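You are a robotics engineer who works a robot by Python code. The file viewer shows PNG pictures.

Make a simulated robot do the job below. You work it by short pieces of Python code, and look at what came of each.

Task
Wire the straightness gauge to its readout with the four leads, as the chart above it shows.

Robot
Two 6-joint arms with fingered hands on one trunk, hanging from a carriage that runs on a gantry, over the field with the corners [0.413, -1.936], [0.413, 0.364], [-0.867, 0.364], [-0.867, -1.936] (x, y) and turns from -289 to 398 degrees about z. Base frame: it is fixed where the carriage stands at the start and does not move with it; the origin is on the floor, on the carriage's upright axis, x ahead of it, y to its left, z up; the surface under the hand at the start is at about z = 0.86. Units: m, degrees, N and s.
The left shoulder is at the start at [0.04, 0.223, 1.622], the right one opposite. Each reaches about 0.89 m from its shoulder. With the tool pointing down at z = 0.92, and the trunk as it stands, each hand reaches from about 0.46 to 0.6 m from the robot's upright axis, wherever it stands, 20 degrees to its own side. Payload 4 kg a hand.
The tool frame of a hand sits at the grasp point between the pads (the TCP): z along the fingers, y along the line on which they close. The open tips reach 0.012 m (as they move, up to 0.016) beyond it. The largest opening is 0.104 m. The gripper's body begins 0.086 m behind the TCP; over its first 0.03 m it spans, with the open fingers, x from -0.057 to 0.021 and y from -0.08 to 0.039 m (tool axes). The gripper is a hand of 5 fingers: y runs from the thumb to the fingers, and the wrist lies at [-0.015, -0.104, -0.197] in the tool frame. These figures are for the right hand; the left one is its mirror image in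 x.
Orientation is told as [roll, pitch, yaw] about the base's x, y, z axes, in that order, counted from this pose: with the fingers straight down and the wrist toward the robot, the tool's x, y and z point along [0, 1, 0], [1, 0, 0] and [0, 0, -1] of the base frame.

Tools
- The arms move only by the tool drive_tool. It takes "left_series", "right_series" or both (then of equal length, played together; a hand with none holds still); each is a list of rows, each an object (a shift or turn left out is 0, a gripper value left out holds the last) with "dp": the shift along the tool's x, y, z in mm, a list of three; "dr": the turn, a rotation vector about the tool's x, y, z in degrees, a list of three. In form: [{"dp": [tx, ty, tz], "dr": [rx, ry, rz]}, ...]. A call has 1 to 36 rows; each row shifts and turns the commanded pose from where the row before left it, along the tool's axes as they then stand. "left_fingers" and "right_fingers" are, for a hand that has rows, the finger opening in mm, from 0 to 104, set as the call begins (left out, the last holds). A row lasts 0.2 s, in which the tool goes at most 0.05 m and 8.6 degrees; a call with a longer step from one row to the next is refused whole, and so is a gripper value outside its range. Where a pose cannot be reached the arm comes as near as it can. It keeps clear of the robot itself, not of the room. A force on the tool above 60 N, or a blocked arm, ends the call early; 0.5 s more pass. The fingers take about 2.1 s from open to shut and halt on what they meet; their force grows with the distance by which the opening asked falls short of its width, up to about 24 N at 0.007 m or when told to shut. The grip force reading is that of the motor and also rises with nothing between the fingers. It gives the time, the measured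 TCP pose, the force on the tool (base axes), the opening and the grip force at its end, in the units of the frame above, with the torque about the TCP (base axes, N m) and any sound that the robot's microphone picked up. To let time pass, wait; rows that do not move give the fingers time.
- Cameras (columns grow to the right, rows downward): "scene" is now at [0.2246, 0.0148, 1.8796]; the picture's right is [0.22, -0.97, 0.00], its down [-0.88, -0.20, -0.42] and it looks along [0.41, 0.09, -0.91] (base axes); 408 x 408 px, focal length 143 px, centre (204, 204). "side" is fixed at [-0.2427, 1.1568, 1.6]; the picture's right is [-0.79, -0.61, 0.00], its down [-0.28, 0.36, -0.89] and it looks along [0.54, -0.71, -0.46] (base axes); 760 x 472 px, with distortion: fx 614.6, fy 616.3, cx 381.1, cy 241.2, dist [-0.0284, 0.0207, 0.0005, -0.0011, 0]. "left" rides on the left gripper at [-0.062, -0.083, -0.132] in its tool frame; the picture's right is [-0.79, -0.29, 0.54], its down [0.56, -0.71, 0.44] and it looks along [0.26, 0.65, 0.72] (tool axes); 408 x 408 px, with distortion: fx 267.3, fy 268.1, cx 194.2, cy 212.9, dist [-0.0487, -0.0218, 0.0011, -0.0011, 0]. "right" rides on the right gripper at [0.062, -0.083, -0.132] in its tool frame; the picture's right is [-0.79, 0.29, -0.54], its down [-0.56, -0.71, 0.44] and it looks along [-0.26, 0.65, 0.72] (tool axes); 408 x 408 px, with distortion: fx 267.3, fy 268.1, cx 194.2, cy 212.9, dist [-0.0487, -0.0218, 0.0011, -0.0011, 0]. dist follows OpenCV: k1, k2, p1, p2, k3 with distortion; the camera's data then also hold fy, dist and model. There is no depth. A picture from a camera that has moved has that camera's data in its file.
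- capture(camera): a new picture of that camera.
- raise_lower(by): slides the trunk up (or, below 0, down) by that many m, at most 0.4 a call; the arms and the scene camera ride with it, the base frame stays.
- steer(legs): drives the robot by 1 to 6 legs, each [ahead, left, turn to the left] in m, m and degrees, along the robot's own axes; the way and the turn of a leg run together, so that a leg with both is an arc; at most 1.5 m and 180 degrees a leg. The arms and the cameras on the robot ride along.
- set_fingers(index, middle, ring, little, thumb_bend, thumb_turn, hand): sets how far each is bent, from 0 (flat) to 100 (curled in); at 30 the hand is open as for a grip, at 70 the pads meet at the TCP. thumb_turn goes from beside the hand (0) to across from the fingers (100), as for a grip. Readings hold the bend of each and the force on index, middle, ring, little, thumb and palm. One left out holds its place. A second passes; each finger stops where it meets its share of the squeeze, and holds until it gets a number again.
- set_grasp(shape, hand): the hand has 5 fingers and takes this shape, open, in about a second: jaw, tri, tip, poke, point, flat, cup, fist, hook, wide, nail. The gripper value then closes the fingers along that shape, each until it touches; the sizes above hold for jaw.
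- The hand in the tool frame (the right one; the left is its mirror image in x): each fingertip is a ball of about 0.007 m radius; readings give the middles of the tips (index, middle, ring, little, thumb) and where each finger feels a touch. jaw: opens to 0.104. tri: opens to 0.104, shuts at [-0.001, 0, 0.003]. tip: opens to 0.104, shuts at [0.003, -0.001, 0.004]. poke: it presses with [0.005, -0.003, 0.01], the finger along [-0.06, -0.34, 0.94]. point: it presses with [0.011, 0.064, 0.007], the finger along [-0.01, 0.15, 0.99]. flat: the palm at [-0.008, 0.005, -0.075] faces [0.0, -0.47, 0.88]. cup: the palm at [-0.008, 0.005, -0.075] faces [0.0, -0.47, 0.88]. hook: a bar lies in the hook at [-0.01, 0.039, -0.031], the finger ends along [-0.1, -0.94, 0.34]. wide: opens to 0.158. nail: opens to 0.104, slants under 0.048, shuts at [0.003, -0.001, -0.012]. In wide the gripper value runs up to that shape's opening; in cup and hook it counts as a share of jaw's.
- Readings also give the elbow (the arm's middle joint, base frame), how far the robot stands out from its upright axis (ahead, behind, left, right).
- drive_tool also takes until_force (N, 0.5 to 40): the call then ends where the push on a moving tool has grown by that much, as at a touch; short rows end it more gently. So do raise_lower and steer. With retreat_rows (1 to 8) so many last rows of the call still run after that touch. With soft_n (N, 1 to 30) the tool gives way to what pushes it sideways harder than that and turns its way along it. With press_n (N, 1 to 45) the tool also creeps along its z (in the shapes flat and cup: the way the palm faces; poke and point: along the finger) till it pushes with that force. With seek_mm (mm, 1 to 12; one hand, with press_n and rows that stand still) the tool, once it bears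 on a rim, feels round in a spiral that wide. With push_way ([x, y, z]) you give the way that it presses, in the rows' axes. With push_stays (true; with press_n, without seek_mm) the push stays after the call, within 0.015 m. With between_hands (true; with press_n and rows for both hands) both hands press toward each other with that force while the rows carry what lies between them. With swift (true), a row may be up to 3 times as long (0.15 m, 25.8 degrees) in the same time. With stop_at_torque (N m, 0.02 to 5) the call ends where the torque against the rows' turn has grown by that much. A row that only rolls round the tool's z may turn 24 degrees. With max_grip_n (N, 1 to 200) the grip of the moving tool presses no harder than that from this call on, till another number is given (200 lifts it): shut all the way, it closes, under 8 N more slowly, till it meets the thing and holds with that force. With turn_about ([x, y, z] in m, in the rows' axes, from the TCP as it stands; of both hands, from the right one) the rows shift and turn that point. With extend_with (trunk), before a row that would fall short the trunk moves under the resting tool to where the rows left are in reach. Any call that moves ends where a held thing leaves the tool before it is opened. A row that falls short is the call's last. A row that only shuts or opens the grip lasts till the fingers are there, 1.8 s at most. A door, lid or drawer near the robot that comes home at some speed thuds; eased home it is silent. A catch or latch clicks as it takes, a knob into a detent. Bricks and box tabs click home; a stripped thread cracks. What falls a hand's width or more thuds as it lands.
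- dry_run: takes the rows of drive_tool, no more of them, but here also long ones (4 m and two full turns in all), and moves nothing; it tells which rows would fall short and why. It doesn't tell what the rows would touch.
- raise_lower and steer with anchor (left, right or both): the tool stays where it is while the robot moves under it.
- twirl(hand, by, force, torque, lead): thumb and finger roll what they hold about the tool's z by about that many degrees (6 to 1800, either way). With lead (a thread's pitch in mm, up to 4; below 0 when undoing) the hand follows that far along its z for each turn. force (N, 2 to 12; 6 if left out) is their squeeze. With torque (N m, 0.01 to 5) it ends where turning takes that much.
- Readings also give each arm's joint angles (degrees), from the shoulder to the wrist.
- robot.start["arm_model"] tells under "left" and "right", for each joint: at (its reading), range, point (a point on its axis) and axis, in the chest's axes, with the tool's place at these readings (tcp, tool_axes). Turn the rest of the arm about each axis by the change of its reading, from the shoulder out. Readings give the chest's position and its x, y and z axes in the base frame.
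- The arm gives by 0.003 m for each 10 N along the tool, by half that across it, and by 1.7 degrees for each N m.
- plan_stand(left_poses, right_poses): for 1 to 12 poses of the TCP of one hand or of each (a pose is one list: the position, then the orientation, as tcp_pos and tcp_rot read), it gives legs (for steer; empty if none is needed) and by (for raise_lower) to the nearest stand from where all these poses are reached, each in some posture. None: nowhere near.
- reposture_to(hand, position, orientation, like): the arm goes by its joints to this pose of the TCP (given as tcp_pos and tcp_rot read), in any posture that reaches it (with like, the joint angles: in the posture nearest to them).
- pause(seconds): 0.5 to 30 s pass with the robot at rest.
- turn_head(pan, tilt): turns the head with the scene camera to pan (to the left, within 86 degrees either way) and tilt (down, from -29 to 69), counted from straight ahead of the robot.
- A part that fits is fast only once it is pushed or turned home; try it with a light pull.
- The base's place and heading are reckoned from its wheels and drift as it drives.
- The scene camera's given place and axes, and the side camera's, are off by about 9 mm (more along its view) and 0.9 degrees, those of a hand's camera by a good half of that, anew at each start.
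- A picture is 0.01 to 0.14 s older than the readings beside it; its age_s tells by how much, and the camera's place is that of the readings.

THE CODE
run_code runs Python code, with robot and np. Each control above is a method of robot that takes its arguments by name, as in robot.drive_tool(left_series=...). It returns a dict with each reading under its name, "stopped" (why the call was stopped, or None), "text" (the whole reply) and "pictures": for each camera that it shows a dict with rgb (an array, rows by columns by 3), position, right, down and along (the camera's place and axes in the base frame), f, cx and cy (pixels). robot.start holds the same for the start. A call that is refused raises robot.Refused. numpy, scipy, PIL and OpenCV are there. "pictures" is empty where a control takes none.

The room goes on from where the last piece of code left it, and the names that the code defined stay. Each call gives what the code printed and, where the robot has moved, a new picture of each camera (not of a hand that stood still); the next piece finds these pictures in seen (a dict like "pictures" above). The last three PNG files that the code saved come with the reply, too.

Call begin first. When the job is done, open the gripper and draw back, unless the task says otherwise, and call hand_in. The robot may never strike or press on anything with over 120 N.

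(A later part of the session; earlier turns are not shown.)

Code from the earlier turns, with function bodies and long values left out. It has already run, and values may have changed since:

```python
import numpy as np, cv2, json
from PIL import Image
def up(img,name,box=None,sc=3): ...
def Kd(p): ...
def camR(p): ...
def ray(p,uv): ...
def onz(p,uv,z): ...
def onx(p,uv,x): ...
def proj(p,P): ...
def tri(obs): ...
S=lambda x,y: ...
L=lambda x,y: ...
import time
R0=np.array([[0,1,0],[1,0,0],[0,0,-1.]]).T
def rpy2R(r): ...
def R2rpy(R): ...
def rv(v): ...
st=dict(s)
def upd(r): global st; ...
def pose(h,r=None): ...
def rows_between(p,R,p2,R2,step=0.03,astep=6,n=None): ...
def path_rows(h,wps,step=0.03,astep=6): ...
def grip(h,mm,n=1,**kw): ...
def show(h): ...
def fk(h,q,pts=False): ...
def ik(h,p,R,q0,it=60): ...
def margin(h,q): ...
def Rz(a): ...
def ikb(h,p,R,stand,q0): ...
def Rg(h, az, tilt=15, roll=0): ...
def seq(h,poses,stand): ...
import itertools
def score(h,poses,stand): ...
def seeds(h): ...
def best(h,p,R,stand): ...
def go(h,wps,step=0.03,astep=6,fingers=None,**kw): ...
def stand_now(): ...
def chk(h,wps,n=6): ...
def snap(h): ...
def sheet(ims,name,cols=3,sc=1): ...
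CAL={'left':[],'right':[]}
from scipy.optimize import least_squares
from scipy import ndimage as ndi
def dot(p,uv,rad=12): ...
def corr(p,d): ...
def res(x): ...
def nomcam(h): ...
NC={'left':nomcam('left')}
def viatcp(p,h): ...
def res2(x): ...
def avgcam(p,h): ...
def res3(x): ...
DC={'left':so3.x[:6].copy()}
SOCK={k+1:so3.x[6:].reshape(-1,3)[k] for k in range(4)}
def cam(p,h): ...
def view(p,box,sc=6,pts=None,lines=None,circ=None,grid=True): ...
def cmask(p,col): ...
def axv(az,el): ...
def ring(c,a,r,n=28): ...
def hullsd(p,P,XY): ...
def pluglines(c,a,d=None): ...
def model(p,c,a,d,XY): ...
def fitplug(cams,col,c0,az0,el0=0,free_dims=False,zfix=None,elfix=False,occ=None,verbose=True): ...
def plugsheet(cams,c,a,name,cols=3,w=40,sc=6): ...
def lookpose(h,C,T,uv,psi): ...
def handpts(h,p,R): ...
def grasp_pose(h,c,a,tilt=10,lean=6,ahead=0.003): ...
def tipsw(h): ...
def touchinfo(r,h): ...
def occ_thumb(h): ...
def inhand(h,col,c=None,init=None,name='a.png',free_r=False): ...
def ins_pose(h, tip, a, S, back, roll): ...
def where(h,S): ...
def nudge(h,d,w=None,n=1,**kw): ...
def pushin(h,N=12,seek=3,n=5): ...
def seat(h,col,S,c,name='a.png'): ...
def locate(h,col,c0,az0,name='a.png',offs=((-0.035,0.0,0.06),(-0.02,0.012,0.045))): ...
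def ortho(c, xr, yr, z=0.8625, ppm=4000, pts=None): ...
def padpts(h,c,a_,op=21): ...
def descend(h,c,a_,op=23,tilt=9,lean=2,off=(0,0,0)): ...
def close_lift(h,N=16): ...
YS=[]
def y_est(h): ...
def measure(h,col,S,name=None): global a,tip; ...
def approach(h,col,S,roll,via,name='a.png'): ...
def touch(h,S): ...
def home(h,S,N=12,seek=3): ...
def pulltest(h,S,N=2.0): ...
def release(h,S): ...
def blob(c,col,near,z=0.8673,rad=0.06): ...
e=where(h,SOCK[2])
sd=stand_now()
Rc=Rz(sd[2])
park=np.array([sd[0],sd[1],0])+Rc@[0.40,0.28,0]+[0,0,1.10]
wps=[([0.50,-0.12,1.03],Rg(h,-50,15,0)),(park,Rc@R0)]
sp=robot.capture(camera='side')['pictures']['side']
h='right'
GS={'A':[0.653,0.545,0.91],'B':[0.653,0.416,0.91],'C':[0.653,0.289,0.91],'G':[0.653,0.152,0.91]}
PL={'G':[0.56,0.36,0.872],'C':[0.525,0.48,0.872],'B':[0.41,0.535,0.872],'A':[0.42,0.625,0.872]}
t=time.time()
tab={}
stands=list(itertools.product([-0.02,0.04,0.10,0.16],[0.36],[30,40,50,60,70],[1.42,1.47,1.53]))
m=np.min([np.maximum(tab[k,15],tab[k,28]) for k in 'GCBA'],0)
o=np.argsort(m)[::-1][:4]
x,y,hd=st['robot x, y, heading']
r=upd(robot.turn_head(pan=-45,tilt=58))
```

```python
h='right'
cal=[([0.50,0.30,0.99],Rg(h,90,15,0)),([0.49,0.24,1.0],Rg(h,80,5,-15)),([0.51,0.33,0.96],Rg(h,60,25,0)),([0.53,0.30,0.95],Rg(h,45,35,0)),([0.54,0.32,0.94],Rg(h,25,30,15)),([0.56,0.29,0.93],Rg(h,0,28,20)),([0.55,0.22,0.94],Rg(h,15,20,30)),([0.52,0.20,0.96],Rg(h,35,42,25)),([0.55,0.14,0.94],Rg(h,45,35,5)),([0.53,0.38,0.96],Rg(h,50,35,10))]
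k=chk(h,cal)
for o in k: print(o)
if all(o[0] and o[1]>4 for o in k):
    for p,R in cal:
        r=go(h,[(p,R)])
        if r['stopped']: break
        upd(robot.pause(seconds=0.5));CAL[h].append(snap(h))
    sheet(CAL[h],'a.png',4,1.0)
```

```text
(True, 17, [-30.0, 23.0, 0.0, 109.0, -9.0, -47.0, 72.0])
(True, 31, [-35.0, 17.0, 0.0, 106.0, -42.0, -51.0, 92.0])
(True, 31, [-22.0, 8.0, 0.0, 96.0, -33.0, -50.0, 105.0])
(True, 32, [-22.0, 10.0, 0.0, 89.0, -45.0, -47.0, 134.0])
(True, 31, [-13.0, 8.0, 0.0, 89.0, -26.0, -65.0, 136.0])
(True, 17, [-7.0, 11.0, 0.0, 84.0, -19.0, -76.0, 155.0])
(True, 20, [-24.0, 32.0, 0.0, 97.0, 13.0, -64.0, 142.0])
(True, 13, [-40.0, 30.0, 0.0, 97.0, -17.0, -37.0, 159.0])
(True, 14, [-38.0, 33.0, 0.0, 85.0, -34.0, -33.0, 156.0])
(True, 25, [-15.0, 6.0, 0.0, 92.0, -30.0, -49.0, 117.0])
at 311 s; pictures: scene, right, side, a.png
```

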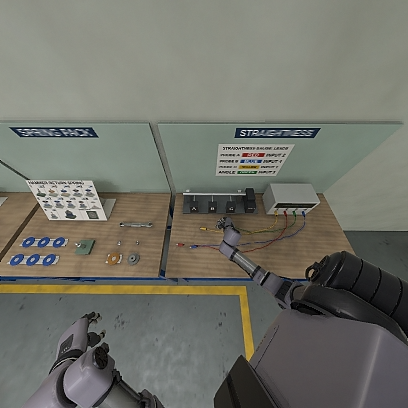

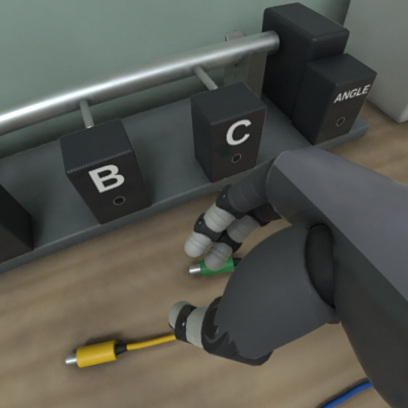

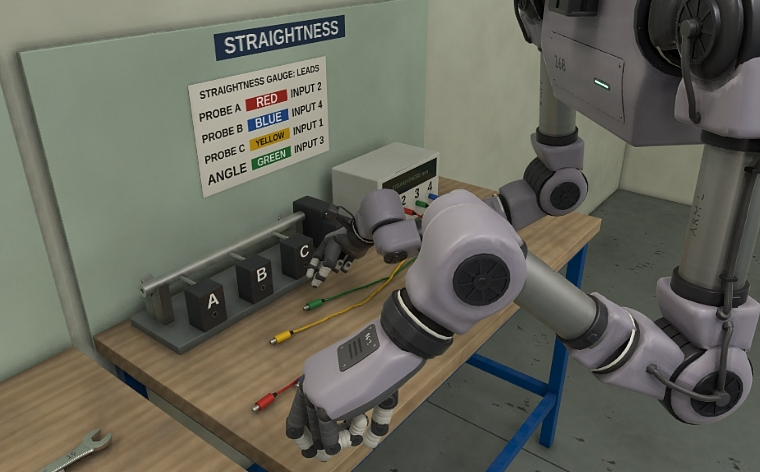

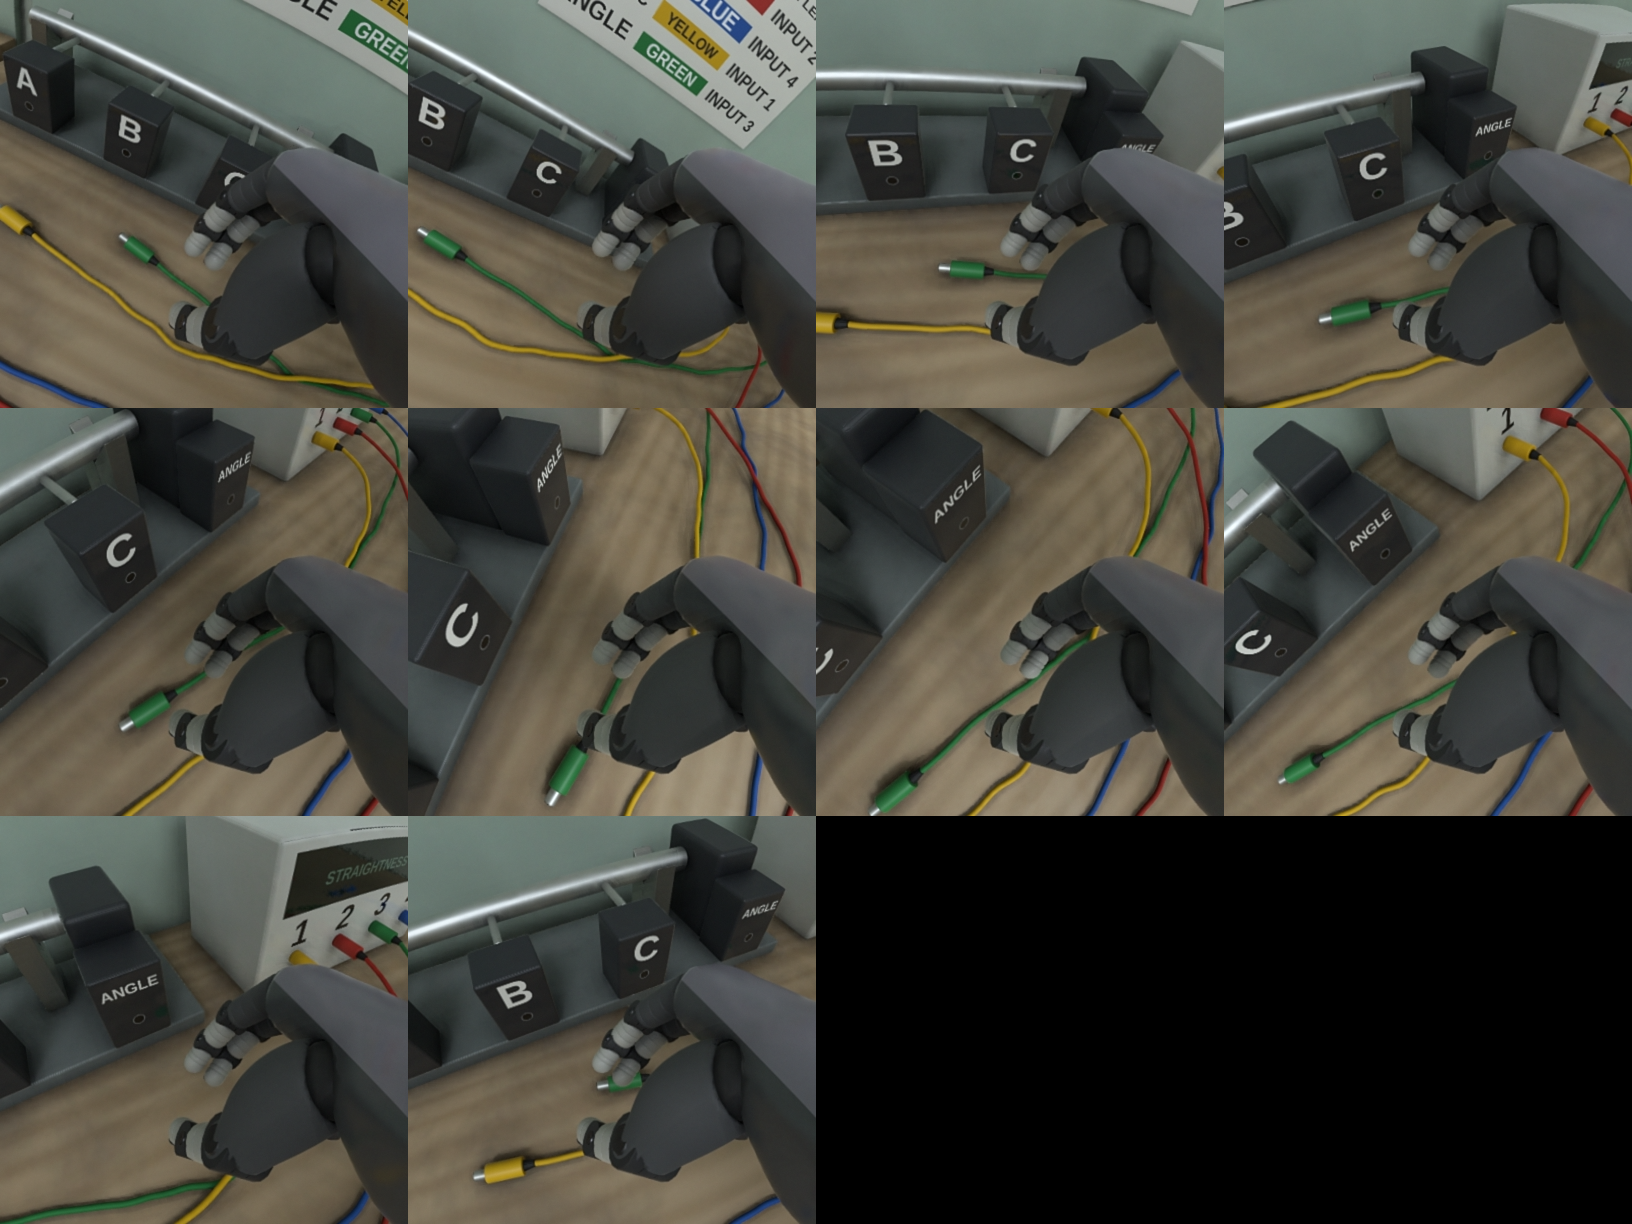

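```python
NC['right']=nomcam('right');DC['right']=np.zeros(6)
X1=np.array([1.,0,0])
def ringfit(c,S,uv0=None,rad=4,rr=0.0054):
    g=ndi.gaussian_filter(c['rgb'].astype(float).mean(2),0.5);u0=proj(c,S)[0]
    o=proj(c,ring(np.array(S),X1,rr,40))-u0;i1=o*0.55;o2=o*1.55
    uv0=u0 if uv0 is None else np.array(uv0,float)
    f=lambda P:ndi.map_coordinates(g,[P[:,1],P[:,0]],order=1,mode='nearest').mean()
    sc=lambda u:f(o+u)-0.6*f(i1+u)-0.4*f(o2+u)
    for stp,n in((0.5,int(rad*2)),(0.1,5)):
        cand=[uv0+np.array([i,j])*stp for i in range(-n,n+1) for j in range(-n,n+1)];v=[sc(u) for u in cand];uv0=cand[int(np.argmax(v))]
    return uv0,max(v)
rawR={0:{'A':(29,106),'B':(125,153)},1:{'B':(426,143),'C':(536,193)},2:{'B':(892,181),'C':(1016,174)},3:{'B':(1242,242),'C':(1371,192),'G':(1488,156)},
4:{'C':(130,577),'G':(230,499)},5:{'C':(485,642),'G':(555,504)},6:{'C':(842,665),'G':(964,523)},7:{'C':(1281,654),'G':(1385,553)},8:{'G':(139,1018)},9:{'B':(527,1017),'C':(644,974),'G':(748,937)}}
OBR=[];ims=[]
for i,d in rawR.items():
    c=cam(CAL[h][i],h)
    for k,(x,y) in d.items():
        u,v=ringfit(c,GS[k],(x-(i%4)*408,y-(i//4)*408),2);OBR.append((i,k,u))
        im=view(c,(round(u[0])-14,round(u[1])-14,round(u[0])+14,round(u[1])+14),8,grid=False);im=np.clip(im*2.0,0,255).astype(np.uint8)
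        cv2.drawMarker(im,tuple(((u-u.round()+14.5)*8).astype(int).tolist()),(255,0,255),0,8,1);ims.append(im)
sheet(ims,'a.png',7)
KS='ABCG'
def resR(x):
    d=x[:6];P=x[6:].reshape(-1,3);cs=[corr(avgcam(p,h),d) for p in CAL[h]]
    return np.r_[np.concatenate([proj(cs[i],P[KS.index(k)])[0]-u for i,k,u in OBR]),d[:3]/0.005*0.5,d[3:]/0.01*0.5,(P[0,0]-P[1,0])*300]
soR=least_squares(resR,np.r_[np.zeros(6),np.array([GS[k] for k in KS]).ravel()],x_scale=0.001)
print(soR.x[:3]*1000,np.degrees(soR.x[3:6]));print(soR.x[6:].reshape(-1,3));print(np.sqrt((soR.fun**2).mean()))
print(np.sqrt(np.diag(np.linalg.inv(soR.jac.T@soR.jac)))*0.5*1000)
DC[h]=soR.x[:6].copy()
CR=[cam(p,h) for p in CAL[h]]
c=CR[5];tm=np.mean([p['tips'] for p in CR],0);tips=[c['tcp']+c['R']@t for t in tm];print(tm)
Image.fromarray(view(c,(140,190,290,350),6,pts=tips,circ=[(t,0.007) for t in tips])).save('b.png')
cg,ag,xg=fitplug([CR[i] for i in (0,1,2,3,4,7)],'green',[0.566,0.355,0.868],90,free_dims=True)
plugsheet([CR[i] for i in (0,1,2,3,4,7)],cg,ag,'c.png')
```

```text
[ 5.5416 -4.0177 -0.2444] [ 0.2835 -1.1514 -0.4255]
[[0.6483 0.5434 0.9134]
 [0.6483 0.4137 0.9125]
 [0.6493 0.2855 0.9126]
 [0.6505 0.1437 0.9109]]
1.1822242205577824
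[1.2401 1.34   0.781  4.159  3.5971 2.191  2.4295 2.6268 2.8696 1.7676 0.7846 1.8842 0.6978 0.5105 0.6887 0.5281 0.6359 0.815 ]
[[ 0.0081  0.0214  0.005 ]
 [-0.0099  0.022   0.0039]
 [-0.026  -0.007  -0.0548]
 [-0.0418 -0.0102 -0.0614]
 [-0.0005 -0.0232  0.0033]]
green [561.85 347.39 873.65  74.83  -6.38   7.58  30.59] rms 0.155
at 311 s; pictures: a.png, b.png, c.png
```

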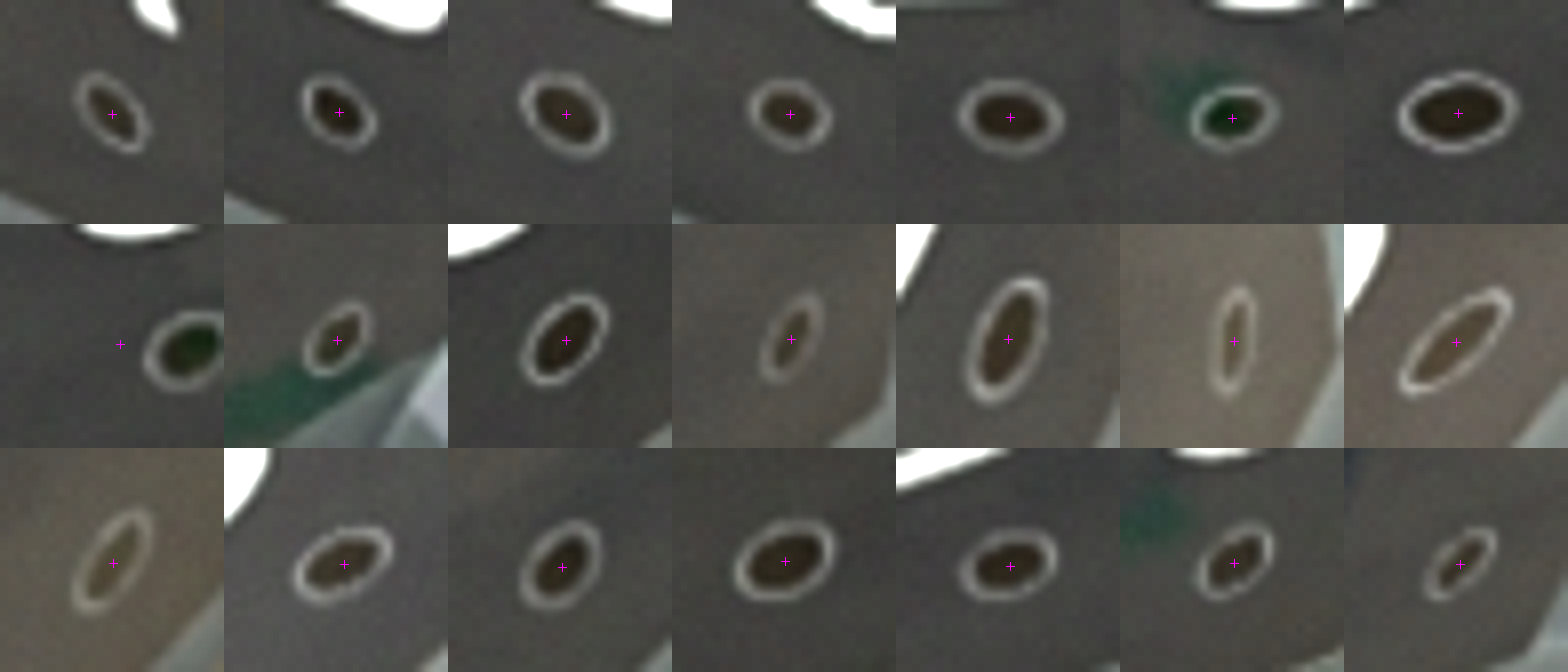

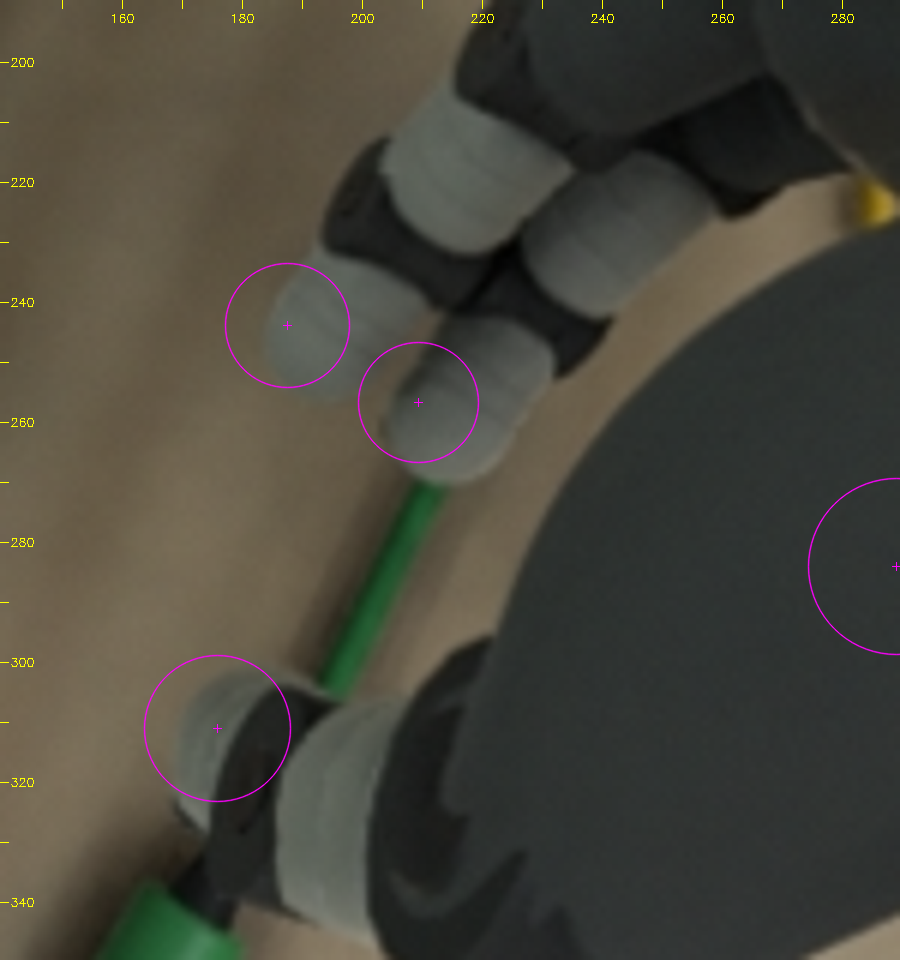

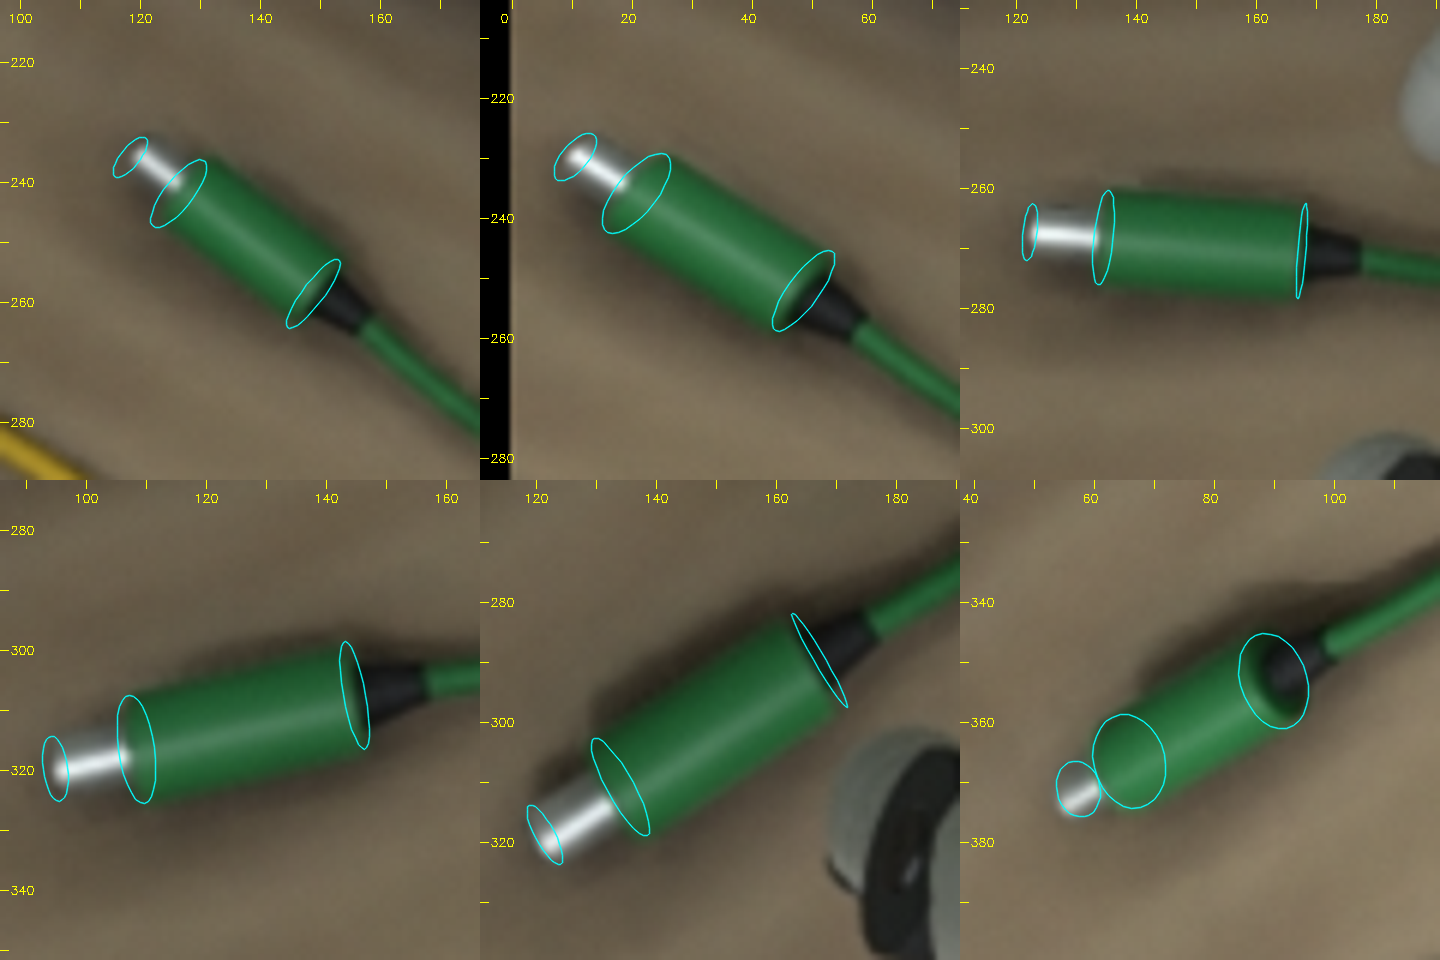

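```python
OBR=[(i,k,(ringfit(CR[3],GS['C'],(1380-1224,193),2)[0] if (i,k)==(3,'C') else u)) for i,k,u in OBR]
soR=least_squares(resR,np.r_[np.zeros(6),np.array([GS[k] for k in KS]).ravel()],x_scale=0.001)
print(soR.x[:3]*1000,np.degrees(soR.x[3:6]));print(soR.x[6:].reshape(-1,3));print(np.sqrt((soR.fun**2).mean()))
DC[h]=soR.x[:6].copy();CR=[cam(p,h) for p in CAL[h]]
GI=(0,1,2,3,4,5,7)
cg,ag,xg=fitplug([CR[i] for i in GI],'green',[0.566,0.35,0.868],76,free_dims=True)
OBG=[]
for i in GI:
    c_,a_,x_=fitplug([CR[i]],'green',cg,xg[3],zfix=cg[2],elfix=True,verbose=False);OBG.append((i,proj(CR[i],c_)[0]))
tipuv={0:(194.3,246.5),1:(214.5,260.3),4:(181.5,313.5)}
def resR2(x):
    d=x[:6];cs=[corr(avgcam(p,h),d) for p in CAL[h]];G=x[18:21]
    t,R=NC[h];c0=corr(dict(CAL[h][0],position=t,right=R[:,0],down=R[:,1],along=R[:,2]),d)
    return np.r_[resR(x[:18]),np.concatenate([proj(cs[i],G)[0]-u for i,u in OBG]),0.35*np.concatenate([proj(c0,tm[j])[0]-u for j,u in tipuv.items()])]
so4=least_squares(resR2,np.r_[soR.x,cg],x_scale=0.001)
print(so4.x[:3]*1000,np.degrees(so4.x[3:6]));print(so4.x[6:].reshape(-1,3));print(np.sqrt((so4.fun**2).mean()),so4.fun[-6:]/0.35)
DC[h]=so4.x[:6].copy();CR=[cam(p,h) for p in CAL[h]]
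GS={k:so4.x[6:18].reshape(-1,3)[j] for j,k in enumerate(KS)}
cg,ag,xg=fitplug([CR[i] for i in GI],'green',cg,76,free_dims=True)
c=CR[5];tips=[c['tcp']+c['R']@t for t in tm]
Image.fromarray(view(c,(140,190,290,350),5,pts=tips,circ=[(t,0.007) for t in tips])).save('b.png')
Image.fromarray(ortho(CR[0],(0.40,0.66),(0.15,0.55),ppm=2500)).save('a.png')
```

```text
[ 1.0498 -5.1409  1.6825] [ 0.2815 -0.5336 -0.3543]
[[0.6517 0.5447 0.9106]
 [0.6517 0.4142 0.9107]
 [0.6513 0.2843 0.9114]
 [0.6517 0.1445 0.9114]]
0.3758689974963807
green [566.11 347.97 869.82  75.63  -4.62   7.65  30.96] rms 0.144
[ 0.1203 -5.1707  1.7987] [ 0.3166 -0.3341 -0.391 ]
[[0.6522 0.5446 0.9102]
 [0.6522 0.4141 0.9103]
 [0.6515 0.2842 0.9114]
 [0.6517 0.1445 0.9117]
 [0.566  0.3477 0.8707]]
0.4239814578672515 [-2.6685 -0.4382 -0.9805 -1.3966 -0.1976  1.1624]
green [566.36 347.75 869.74  76.93  -0.58   7.61  31.29] rms 0.144
at 311 s; pictures: b.png, a.png
```

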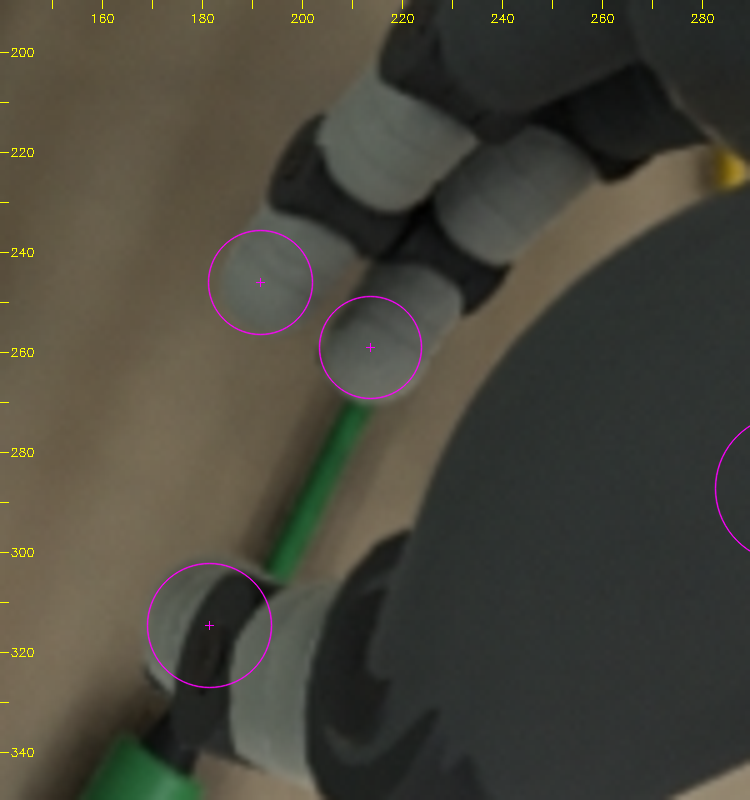

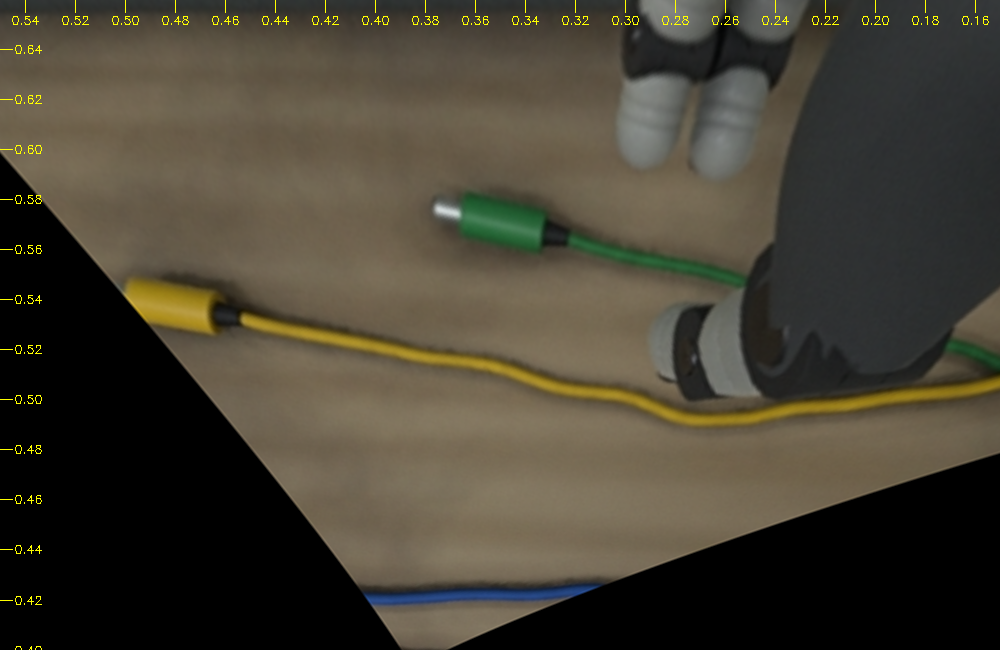

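```python
def resR3(x): return np.r_[resR2(x),(x[20]-0.8675)*1000*1.5]
so5=least_squares(resR3,so4.x,x_scale=0.001)
print(so5.x[:3]*1000,np.degrees(so5.x[3:6]));print(so5.x[6:].reshape(-1,3));print(np.sqrt((so5.fun**2).mean()),so5.fun[-7:-1]/0.35)
DC[h]=so5.x[:6].copy();CR=[cam(p,h) for p in CAL[h]]
GS={k:so5.x[6:18].reshape(-1,3)[j] for j,k in enumerate(KS)}
OCCR=[(407,200),(230,255),(212,278),(202,280),(194,279),(184,282),(176,288),(168,300),(168,360),(407,360)]
cg,ag,cams=locate(h,'green',[0.567,0.348,0.8675],77)
```

```text
[-0.6566 -4.0442  2.5409] [ 0.5077 -0.3053 -0.3729]
[[0.6531 0.5459 0.9088]
 [0.6531 0.4146 0.9091]
 [0.6517 0.2846 0.9109]
 [0.652  0.1452 0.9115]
 [0.5672 0.3482 0.868 ]]
0.4786888246014653 [-1.6334 -1.0906  0.1314 -1.9576  1.0026  0.6914]
green [566.99 348.09 867.3   77.37   0.     7.53  32.  ] rms 0.141
at 314 s; pictures: scene, right, side, a.png
```

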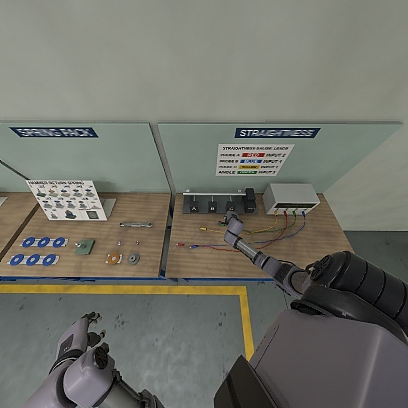

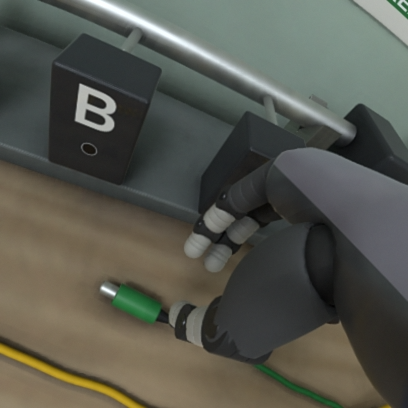

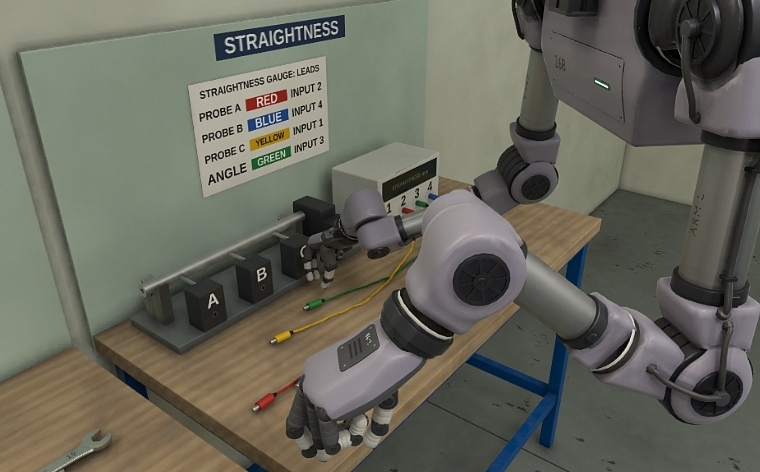

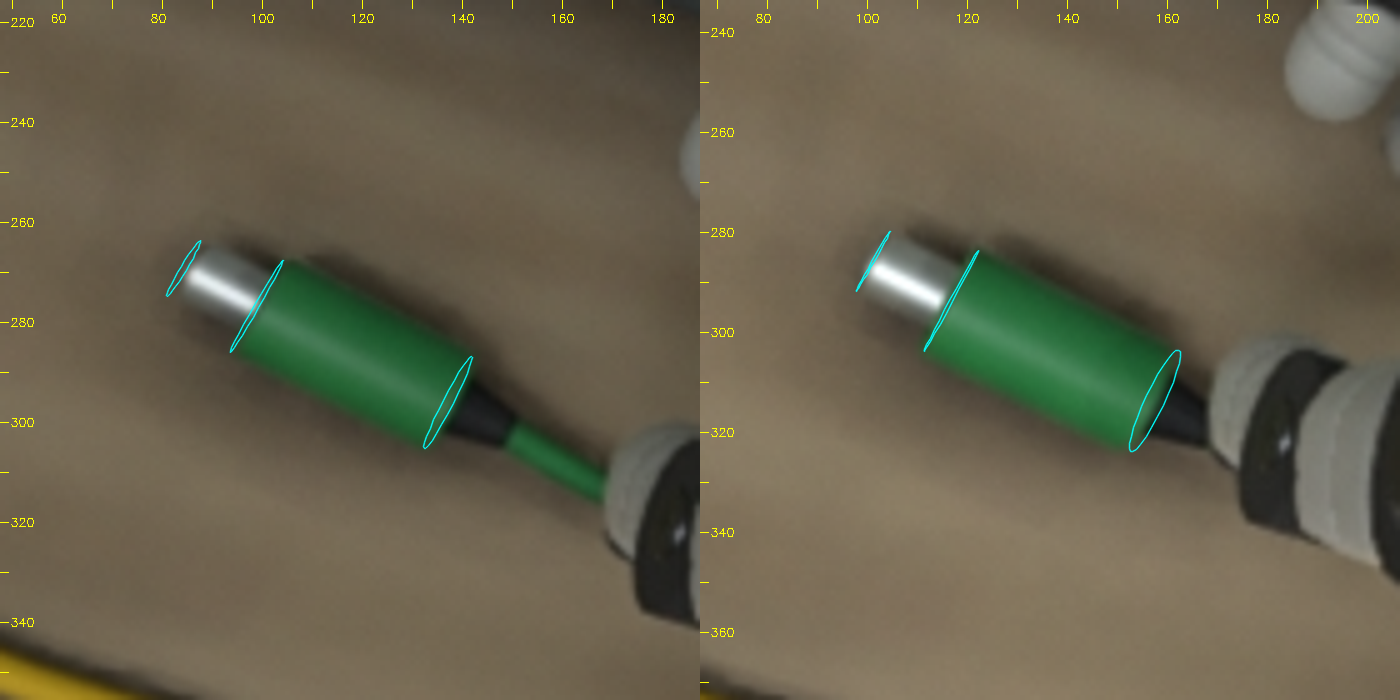

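```python
def resR4(x):
    P=x[6:18].reshape(-1,3)
    return np.r_[resR2(x),(x[20]-0.8675)*1000*0.5,(P[:,2]-0.910)*1000*1.5,(P[:,0]-P[:,0].mean())*1000*0.7]
so6=least_squares(resR4,so4.x,x_scale=0.001)
print(so6.x[:3]*1000,np.degrees(so6.x[3:6]));print(so6.x[6:].reshape(-1,3));print(np.sqrt((so6.fun**2).mean()))
DC[h]=so6.x[:6].copy();CR=[cam(p,h) for p in CAL[h]]
GS={k:so6.x[6:18].reshape(-1,3)[j] for j,k in enumerate(KS)}
ok=descend(h,cg,ag,24)
if ok:
    close_lift(h);YS.clear();e,c=measure(h,'green',GS['G'],'b.png')
    im=view(c,(140,230,250,330),7);m=cv2.resize(occ_thumb(h)[230:330,140:250].astype(np.uint8),None,fx=7,fy=7,interpolation=0)
    im[m>0,2]=160;Image.fromarray(im).save('a.png')
```

```text
[ 0.0584 -4.6091  2.9433] [ 0.3436 -0.4012 -0.3432]
[[0.6519 0.5441 0.91  ]
 [0.652  0.414  0.91  ]
 [0.6518 0.2844 0.9102]
 [0.6521 0.1446 0.9103]
 [0.5665 0.3479 0.8694]]
0.44688792473619643
[(True, 33, [-6.0, 10.0, 0.0, 74.0, -28.0, -44.0, 81.0]), (True, 33, [-4.0, 10.0, 0.0, 67.0, -32.0, -39.0, 85.0])]
STOPPED: stopped in row 9 (right hand): the force on the tool changed by as much as was asked; the commanded pose now lies on the row's line, as far along as the tool got
at [0.5653 0.3465 0.8727] aim [0.5666 0.347  0.8705] [0.0, 1.0, 0.0, 0.0, 0.0, 0.0] ['right_touch: [-, [-0.0148, 0.0174, 0.0117], -, -, -]']
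right_tcp_pos: [0.5645, 0.3484, 0.8732]
right_tcp_rot: [8.7, -2.1, -12.6]
right_mean force: [-0.16, 0.04, 0.25]
right_wrist_torque: [0.01, -0.01, 0.0]
right_opening: 0.0093
right_grasp_force: 16.0
right_finger forces: [8.3, 6.2, 0.1, 0.1, 14.0, 0.1]
right_fingertips: [[0.0057, 0.0107, 0.0045], [-0.0094, 0.0118, 0.0041], [-0.0274, -0.0042, -0.0654], [-0.0428, -0.007, -0.0708], [0.0002, -0.0145, 0.003]]
right_touch: [[0.0063, 0.0068, 0.0057], [-0.0104, 0.0072, 0.0039], -, -, [-0.0004, -0.0088, 0.0046]]
[8.2, 6.1, 0.0, 0.0, 14.1, 0.1] 0.0093
in hand [-1.61 -1.63  6.13 13.04  0.06  7.5 ] tip [25.7 -1.6 12.4] rms 0.086
 cam-avg tip-socket [-82.8 230.6   2.9] axis [55.7 -4.2]
at 324 s; pictures: scene, right, side, b.png, a.png
```

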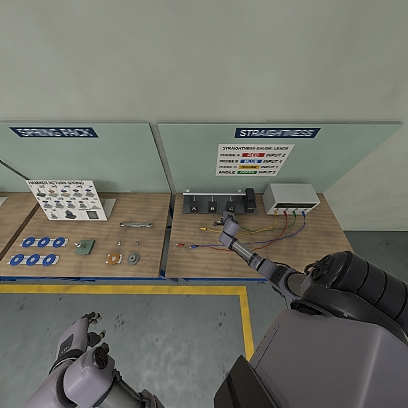

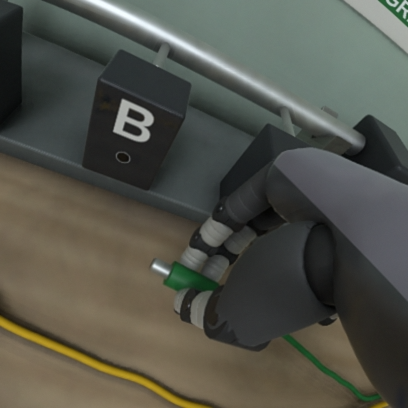

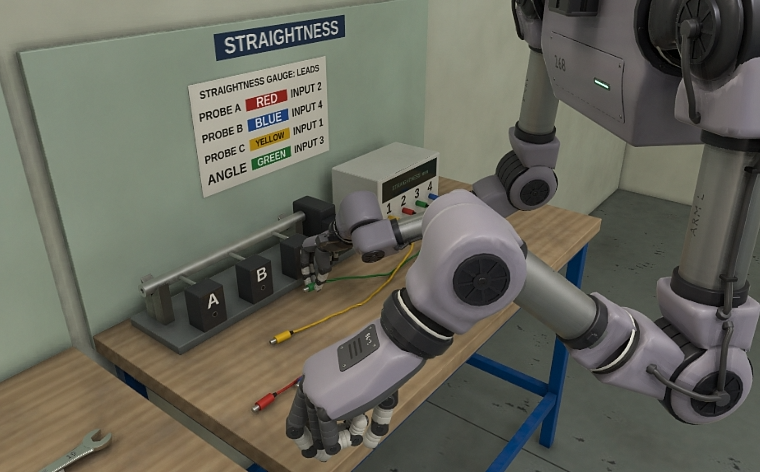

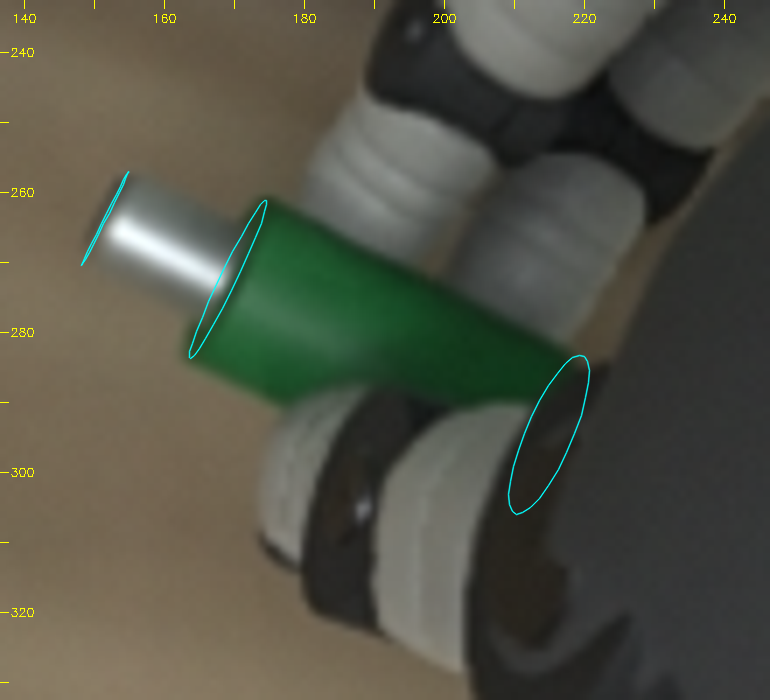

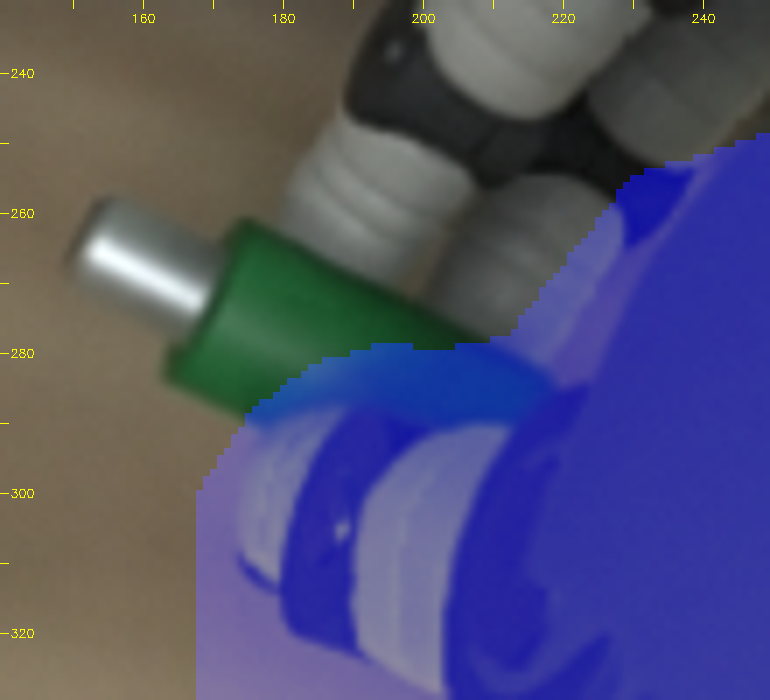

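```python
OCCR=[(407,200),(230,262),(215,283),(202,284),(192,283),(183,285),(176,289),(168,300),(168,360),(407,360)]
ok=approach(h,'green',GS['G'],18,[([0.53,0.28,0.935],Rg(h,50,9,5)),([0.54,0.18,0.93],Rg(h,15,11,14))])
c=approach.c40;u,v=ringfit(c,GS['G']);print(proj(c,GS['G'])[0],u,v,(onx(c,u,GS['G'][0])-GS['G'])*1000)
Image.fromarray(view(c,(60,190,220,320),6,lines=[ring(GS['G'],X1,0.0054)])).save('b.png')
if ok: e=touch(h,GS['G'])
```

```text
[(True, 34, [-14.0, 14.0, 0.0, 91.0, -20.0, -70.0, 99.0]), (True, 37, [-20.0, 28.0, 0.0, 92.0, 2.0, -78.0, 133.0]), (True, 28, [-15.0, 33.0, 0.0, 82.0, 12.0, -74.0, 144.0]), (True, 29, [-5.0, 34.0, 0.0, 70.0, 13.0, -71.0, 138.0])]
[-0.18, 0.05, 0.03]
in hand [-1.83 -1.62  6.34 12.74  0.27  7.49] tip [25.5 -1.5 12.5] rms 0.076
 cam-avg tip-socket [-40.4   0.6   0.6] axis [-0.2  0.2]
in hand [-1.82 -1.62  6.45 12.61  0.24  7.49] tip [25.5 -1.5 12.6] rms 0.076
 cam-avg tip-socket [-5.6 -2.   0.8] axis [-0.1  0.3]
tip-socket mm [-4.  -0.3  0.4] axis deg [-0.1  0.3] F [-0.18, 0.05, 0.03] [0.4, 0.0, -0.5] fingers [7.9, 6.2, 0.0, 0.0, 13.9, 0.0]
[ 92.2473 233.5153] [ 93.5473 235.1153] 5.851703242451766 [ 0.     -0.3955 -5.535 ]
STOPPED: stopped in row 7 (right hand): the force on the tool changed by as much as was asked; the commanded pose now lies on the row's line, as far along as the tool got
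None
tip-socket mm [0.  1.1 0.5] axis deg [-0.1  0.3] F [-0.18, 0.05, 0.03] [-3.6, 0.2, 0.7] fingers [7.9, 6.3, 0.0, 0.0, 14.8, 0.0]
at 333 s; pictures: scene, right, side, a.png, b.png
```

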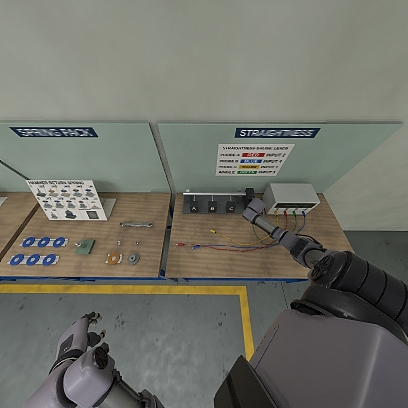

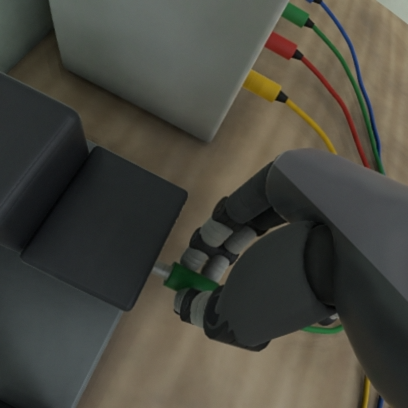

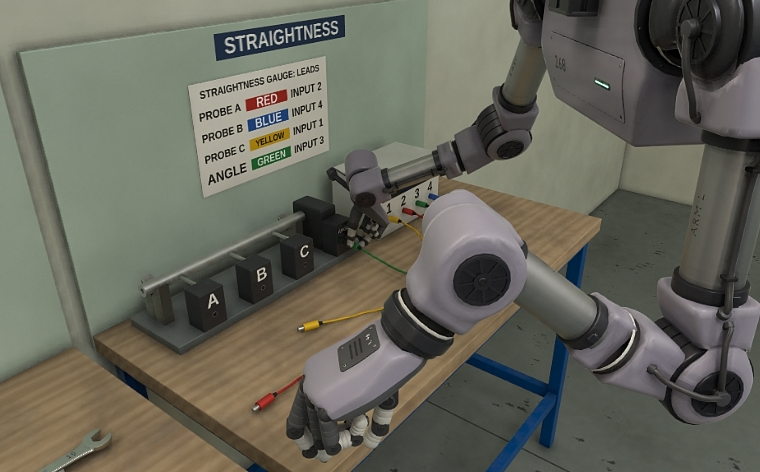

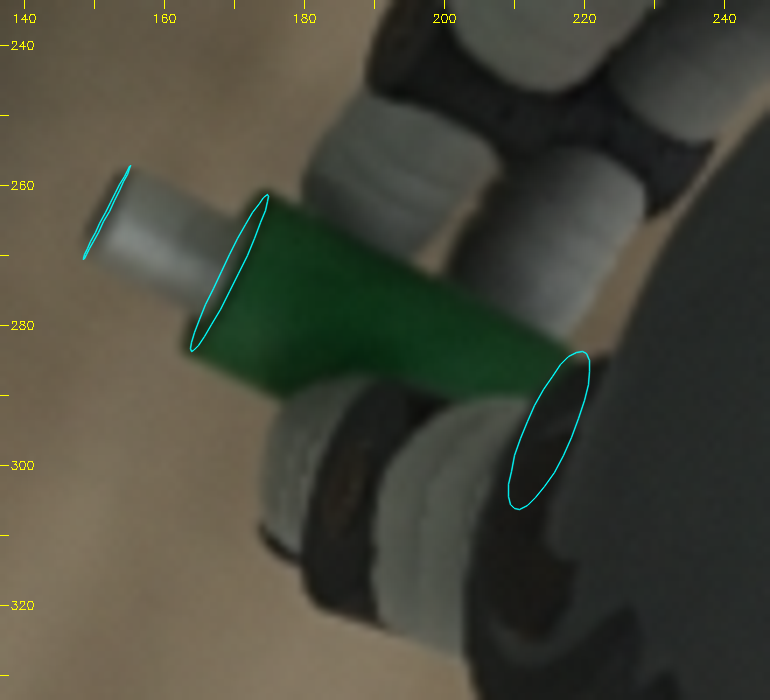

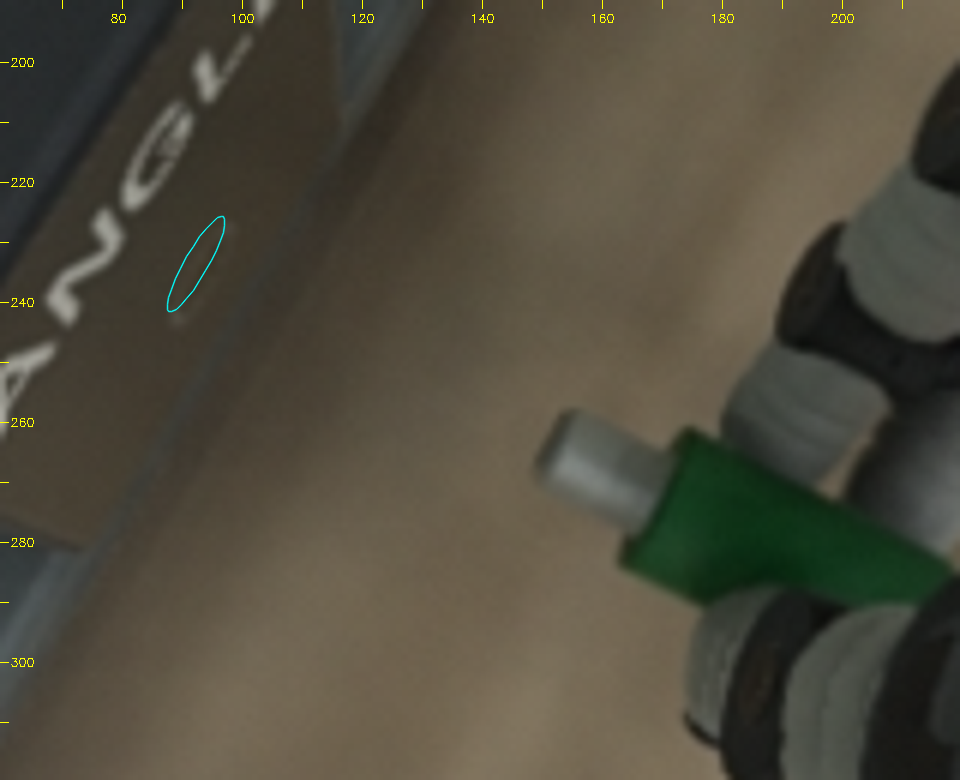

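```python
def finish(h,S):
    e=where(h,S)
    if e[0]<1.8:
        sn,e=home(h,S,14,3.5)
    else: sn=False
    if not sn and e[0]>=1.8:
        r=pushin(h,15,0,n=16);sn='snap' in r['text'];print('heard',r.get('heard'));e=where(h,S)
    return sn,e
nudge(h,[-3.5,-0.8,-0.9],n=2);where(h,GS['G']);e=touch(h,GS['G'])
sn,e=finish(h,GS['G'])
```

```text
tip-socket mm [-1.9 -0.3  1. ] axis deg [-0.2  0.4] F [-0.18, 0.05, 0.03] [0.1, 0.6, 0.1] fingers [8.7, 5.6, 0.1, 0.1, 14.0, 0.1]
STOPPED: stopped in row 7 (right hand): the force on the tool changed by as much as was asked; the commanded pose now lies on the row's line, as far along as the tool got
None
tip-socket mm [-0.5  0.3 -0.3] axis deg [-0.1  0.3] F [-0.18, 0.05, 0.03] [-2.4, 0.3, -0.8] fingers [8.2, 6.9, 0.0, 0.0, 14.6, 0.1]
tip-socket mm [-0.5  0.3 -0.3] axis deg [-0.1  0.3] F [-0.18, 0.05, 0.03] [-2.4, 0.3, -0.8] fingers [8.2, 6.9, 0.0, 0.0, 14.6, 0.1]
STOPPED: stopped in row 5 (right hand): it sank and bears again, or is held from two sides; the commanded pose is now the measured one
['the right tool went since the first touch: [0.0057, -0.0022, -0.0028]']
tip-socket mm [ 5.9 -2.3 -2.6] axis deg [-0.  -0.4] F [-4.49, -0.29, 0.12] [-7.1, 1.0, 2.3] fingers [8.2, 5.3, 0.1, 0.1, 15.1, 0.1]
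heard None
tip-socket mm [ 6.7 -2.2 -4.5] axis deg [-0.  -0.7] F [-13.64, 1.02, 4.63] [-14.3, 1.4, 4.5] fingers [8.9, 4.9, 0.0, 0.0, 17.2, 0.0]
at 345 s; pictures: scene, right, side
```

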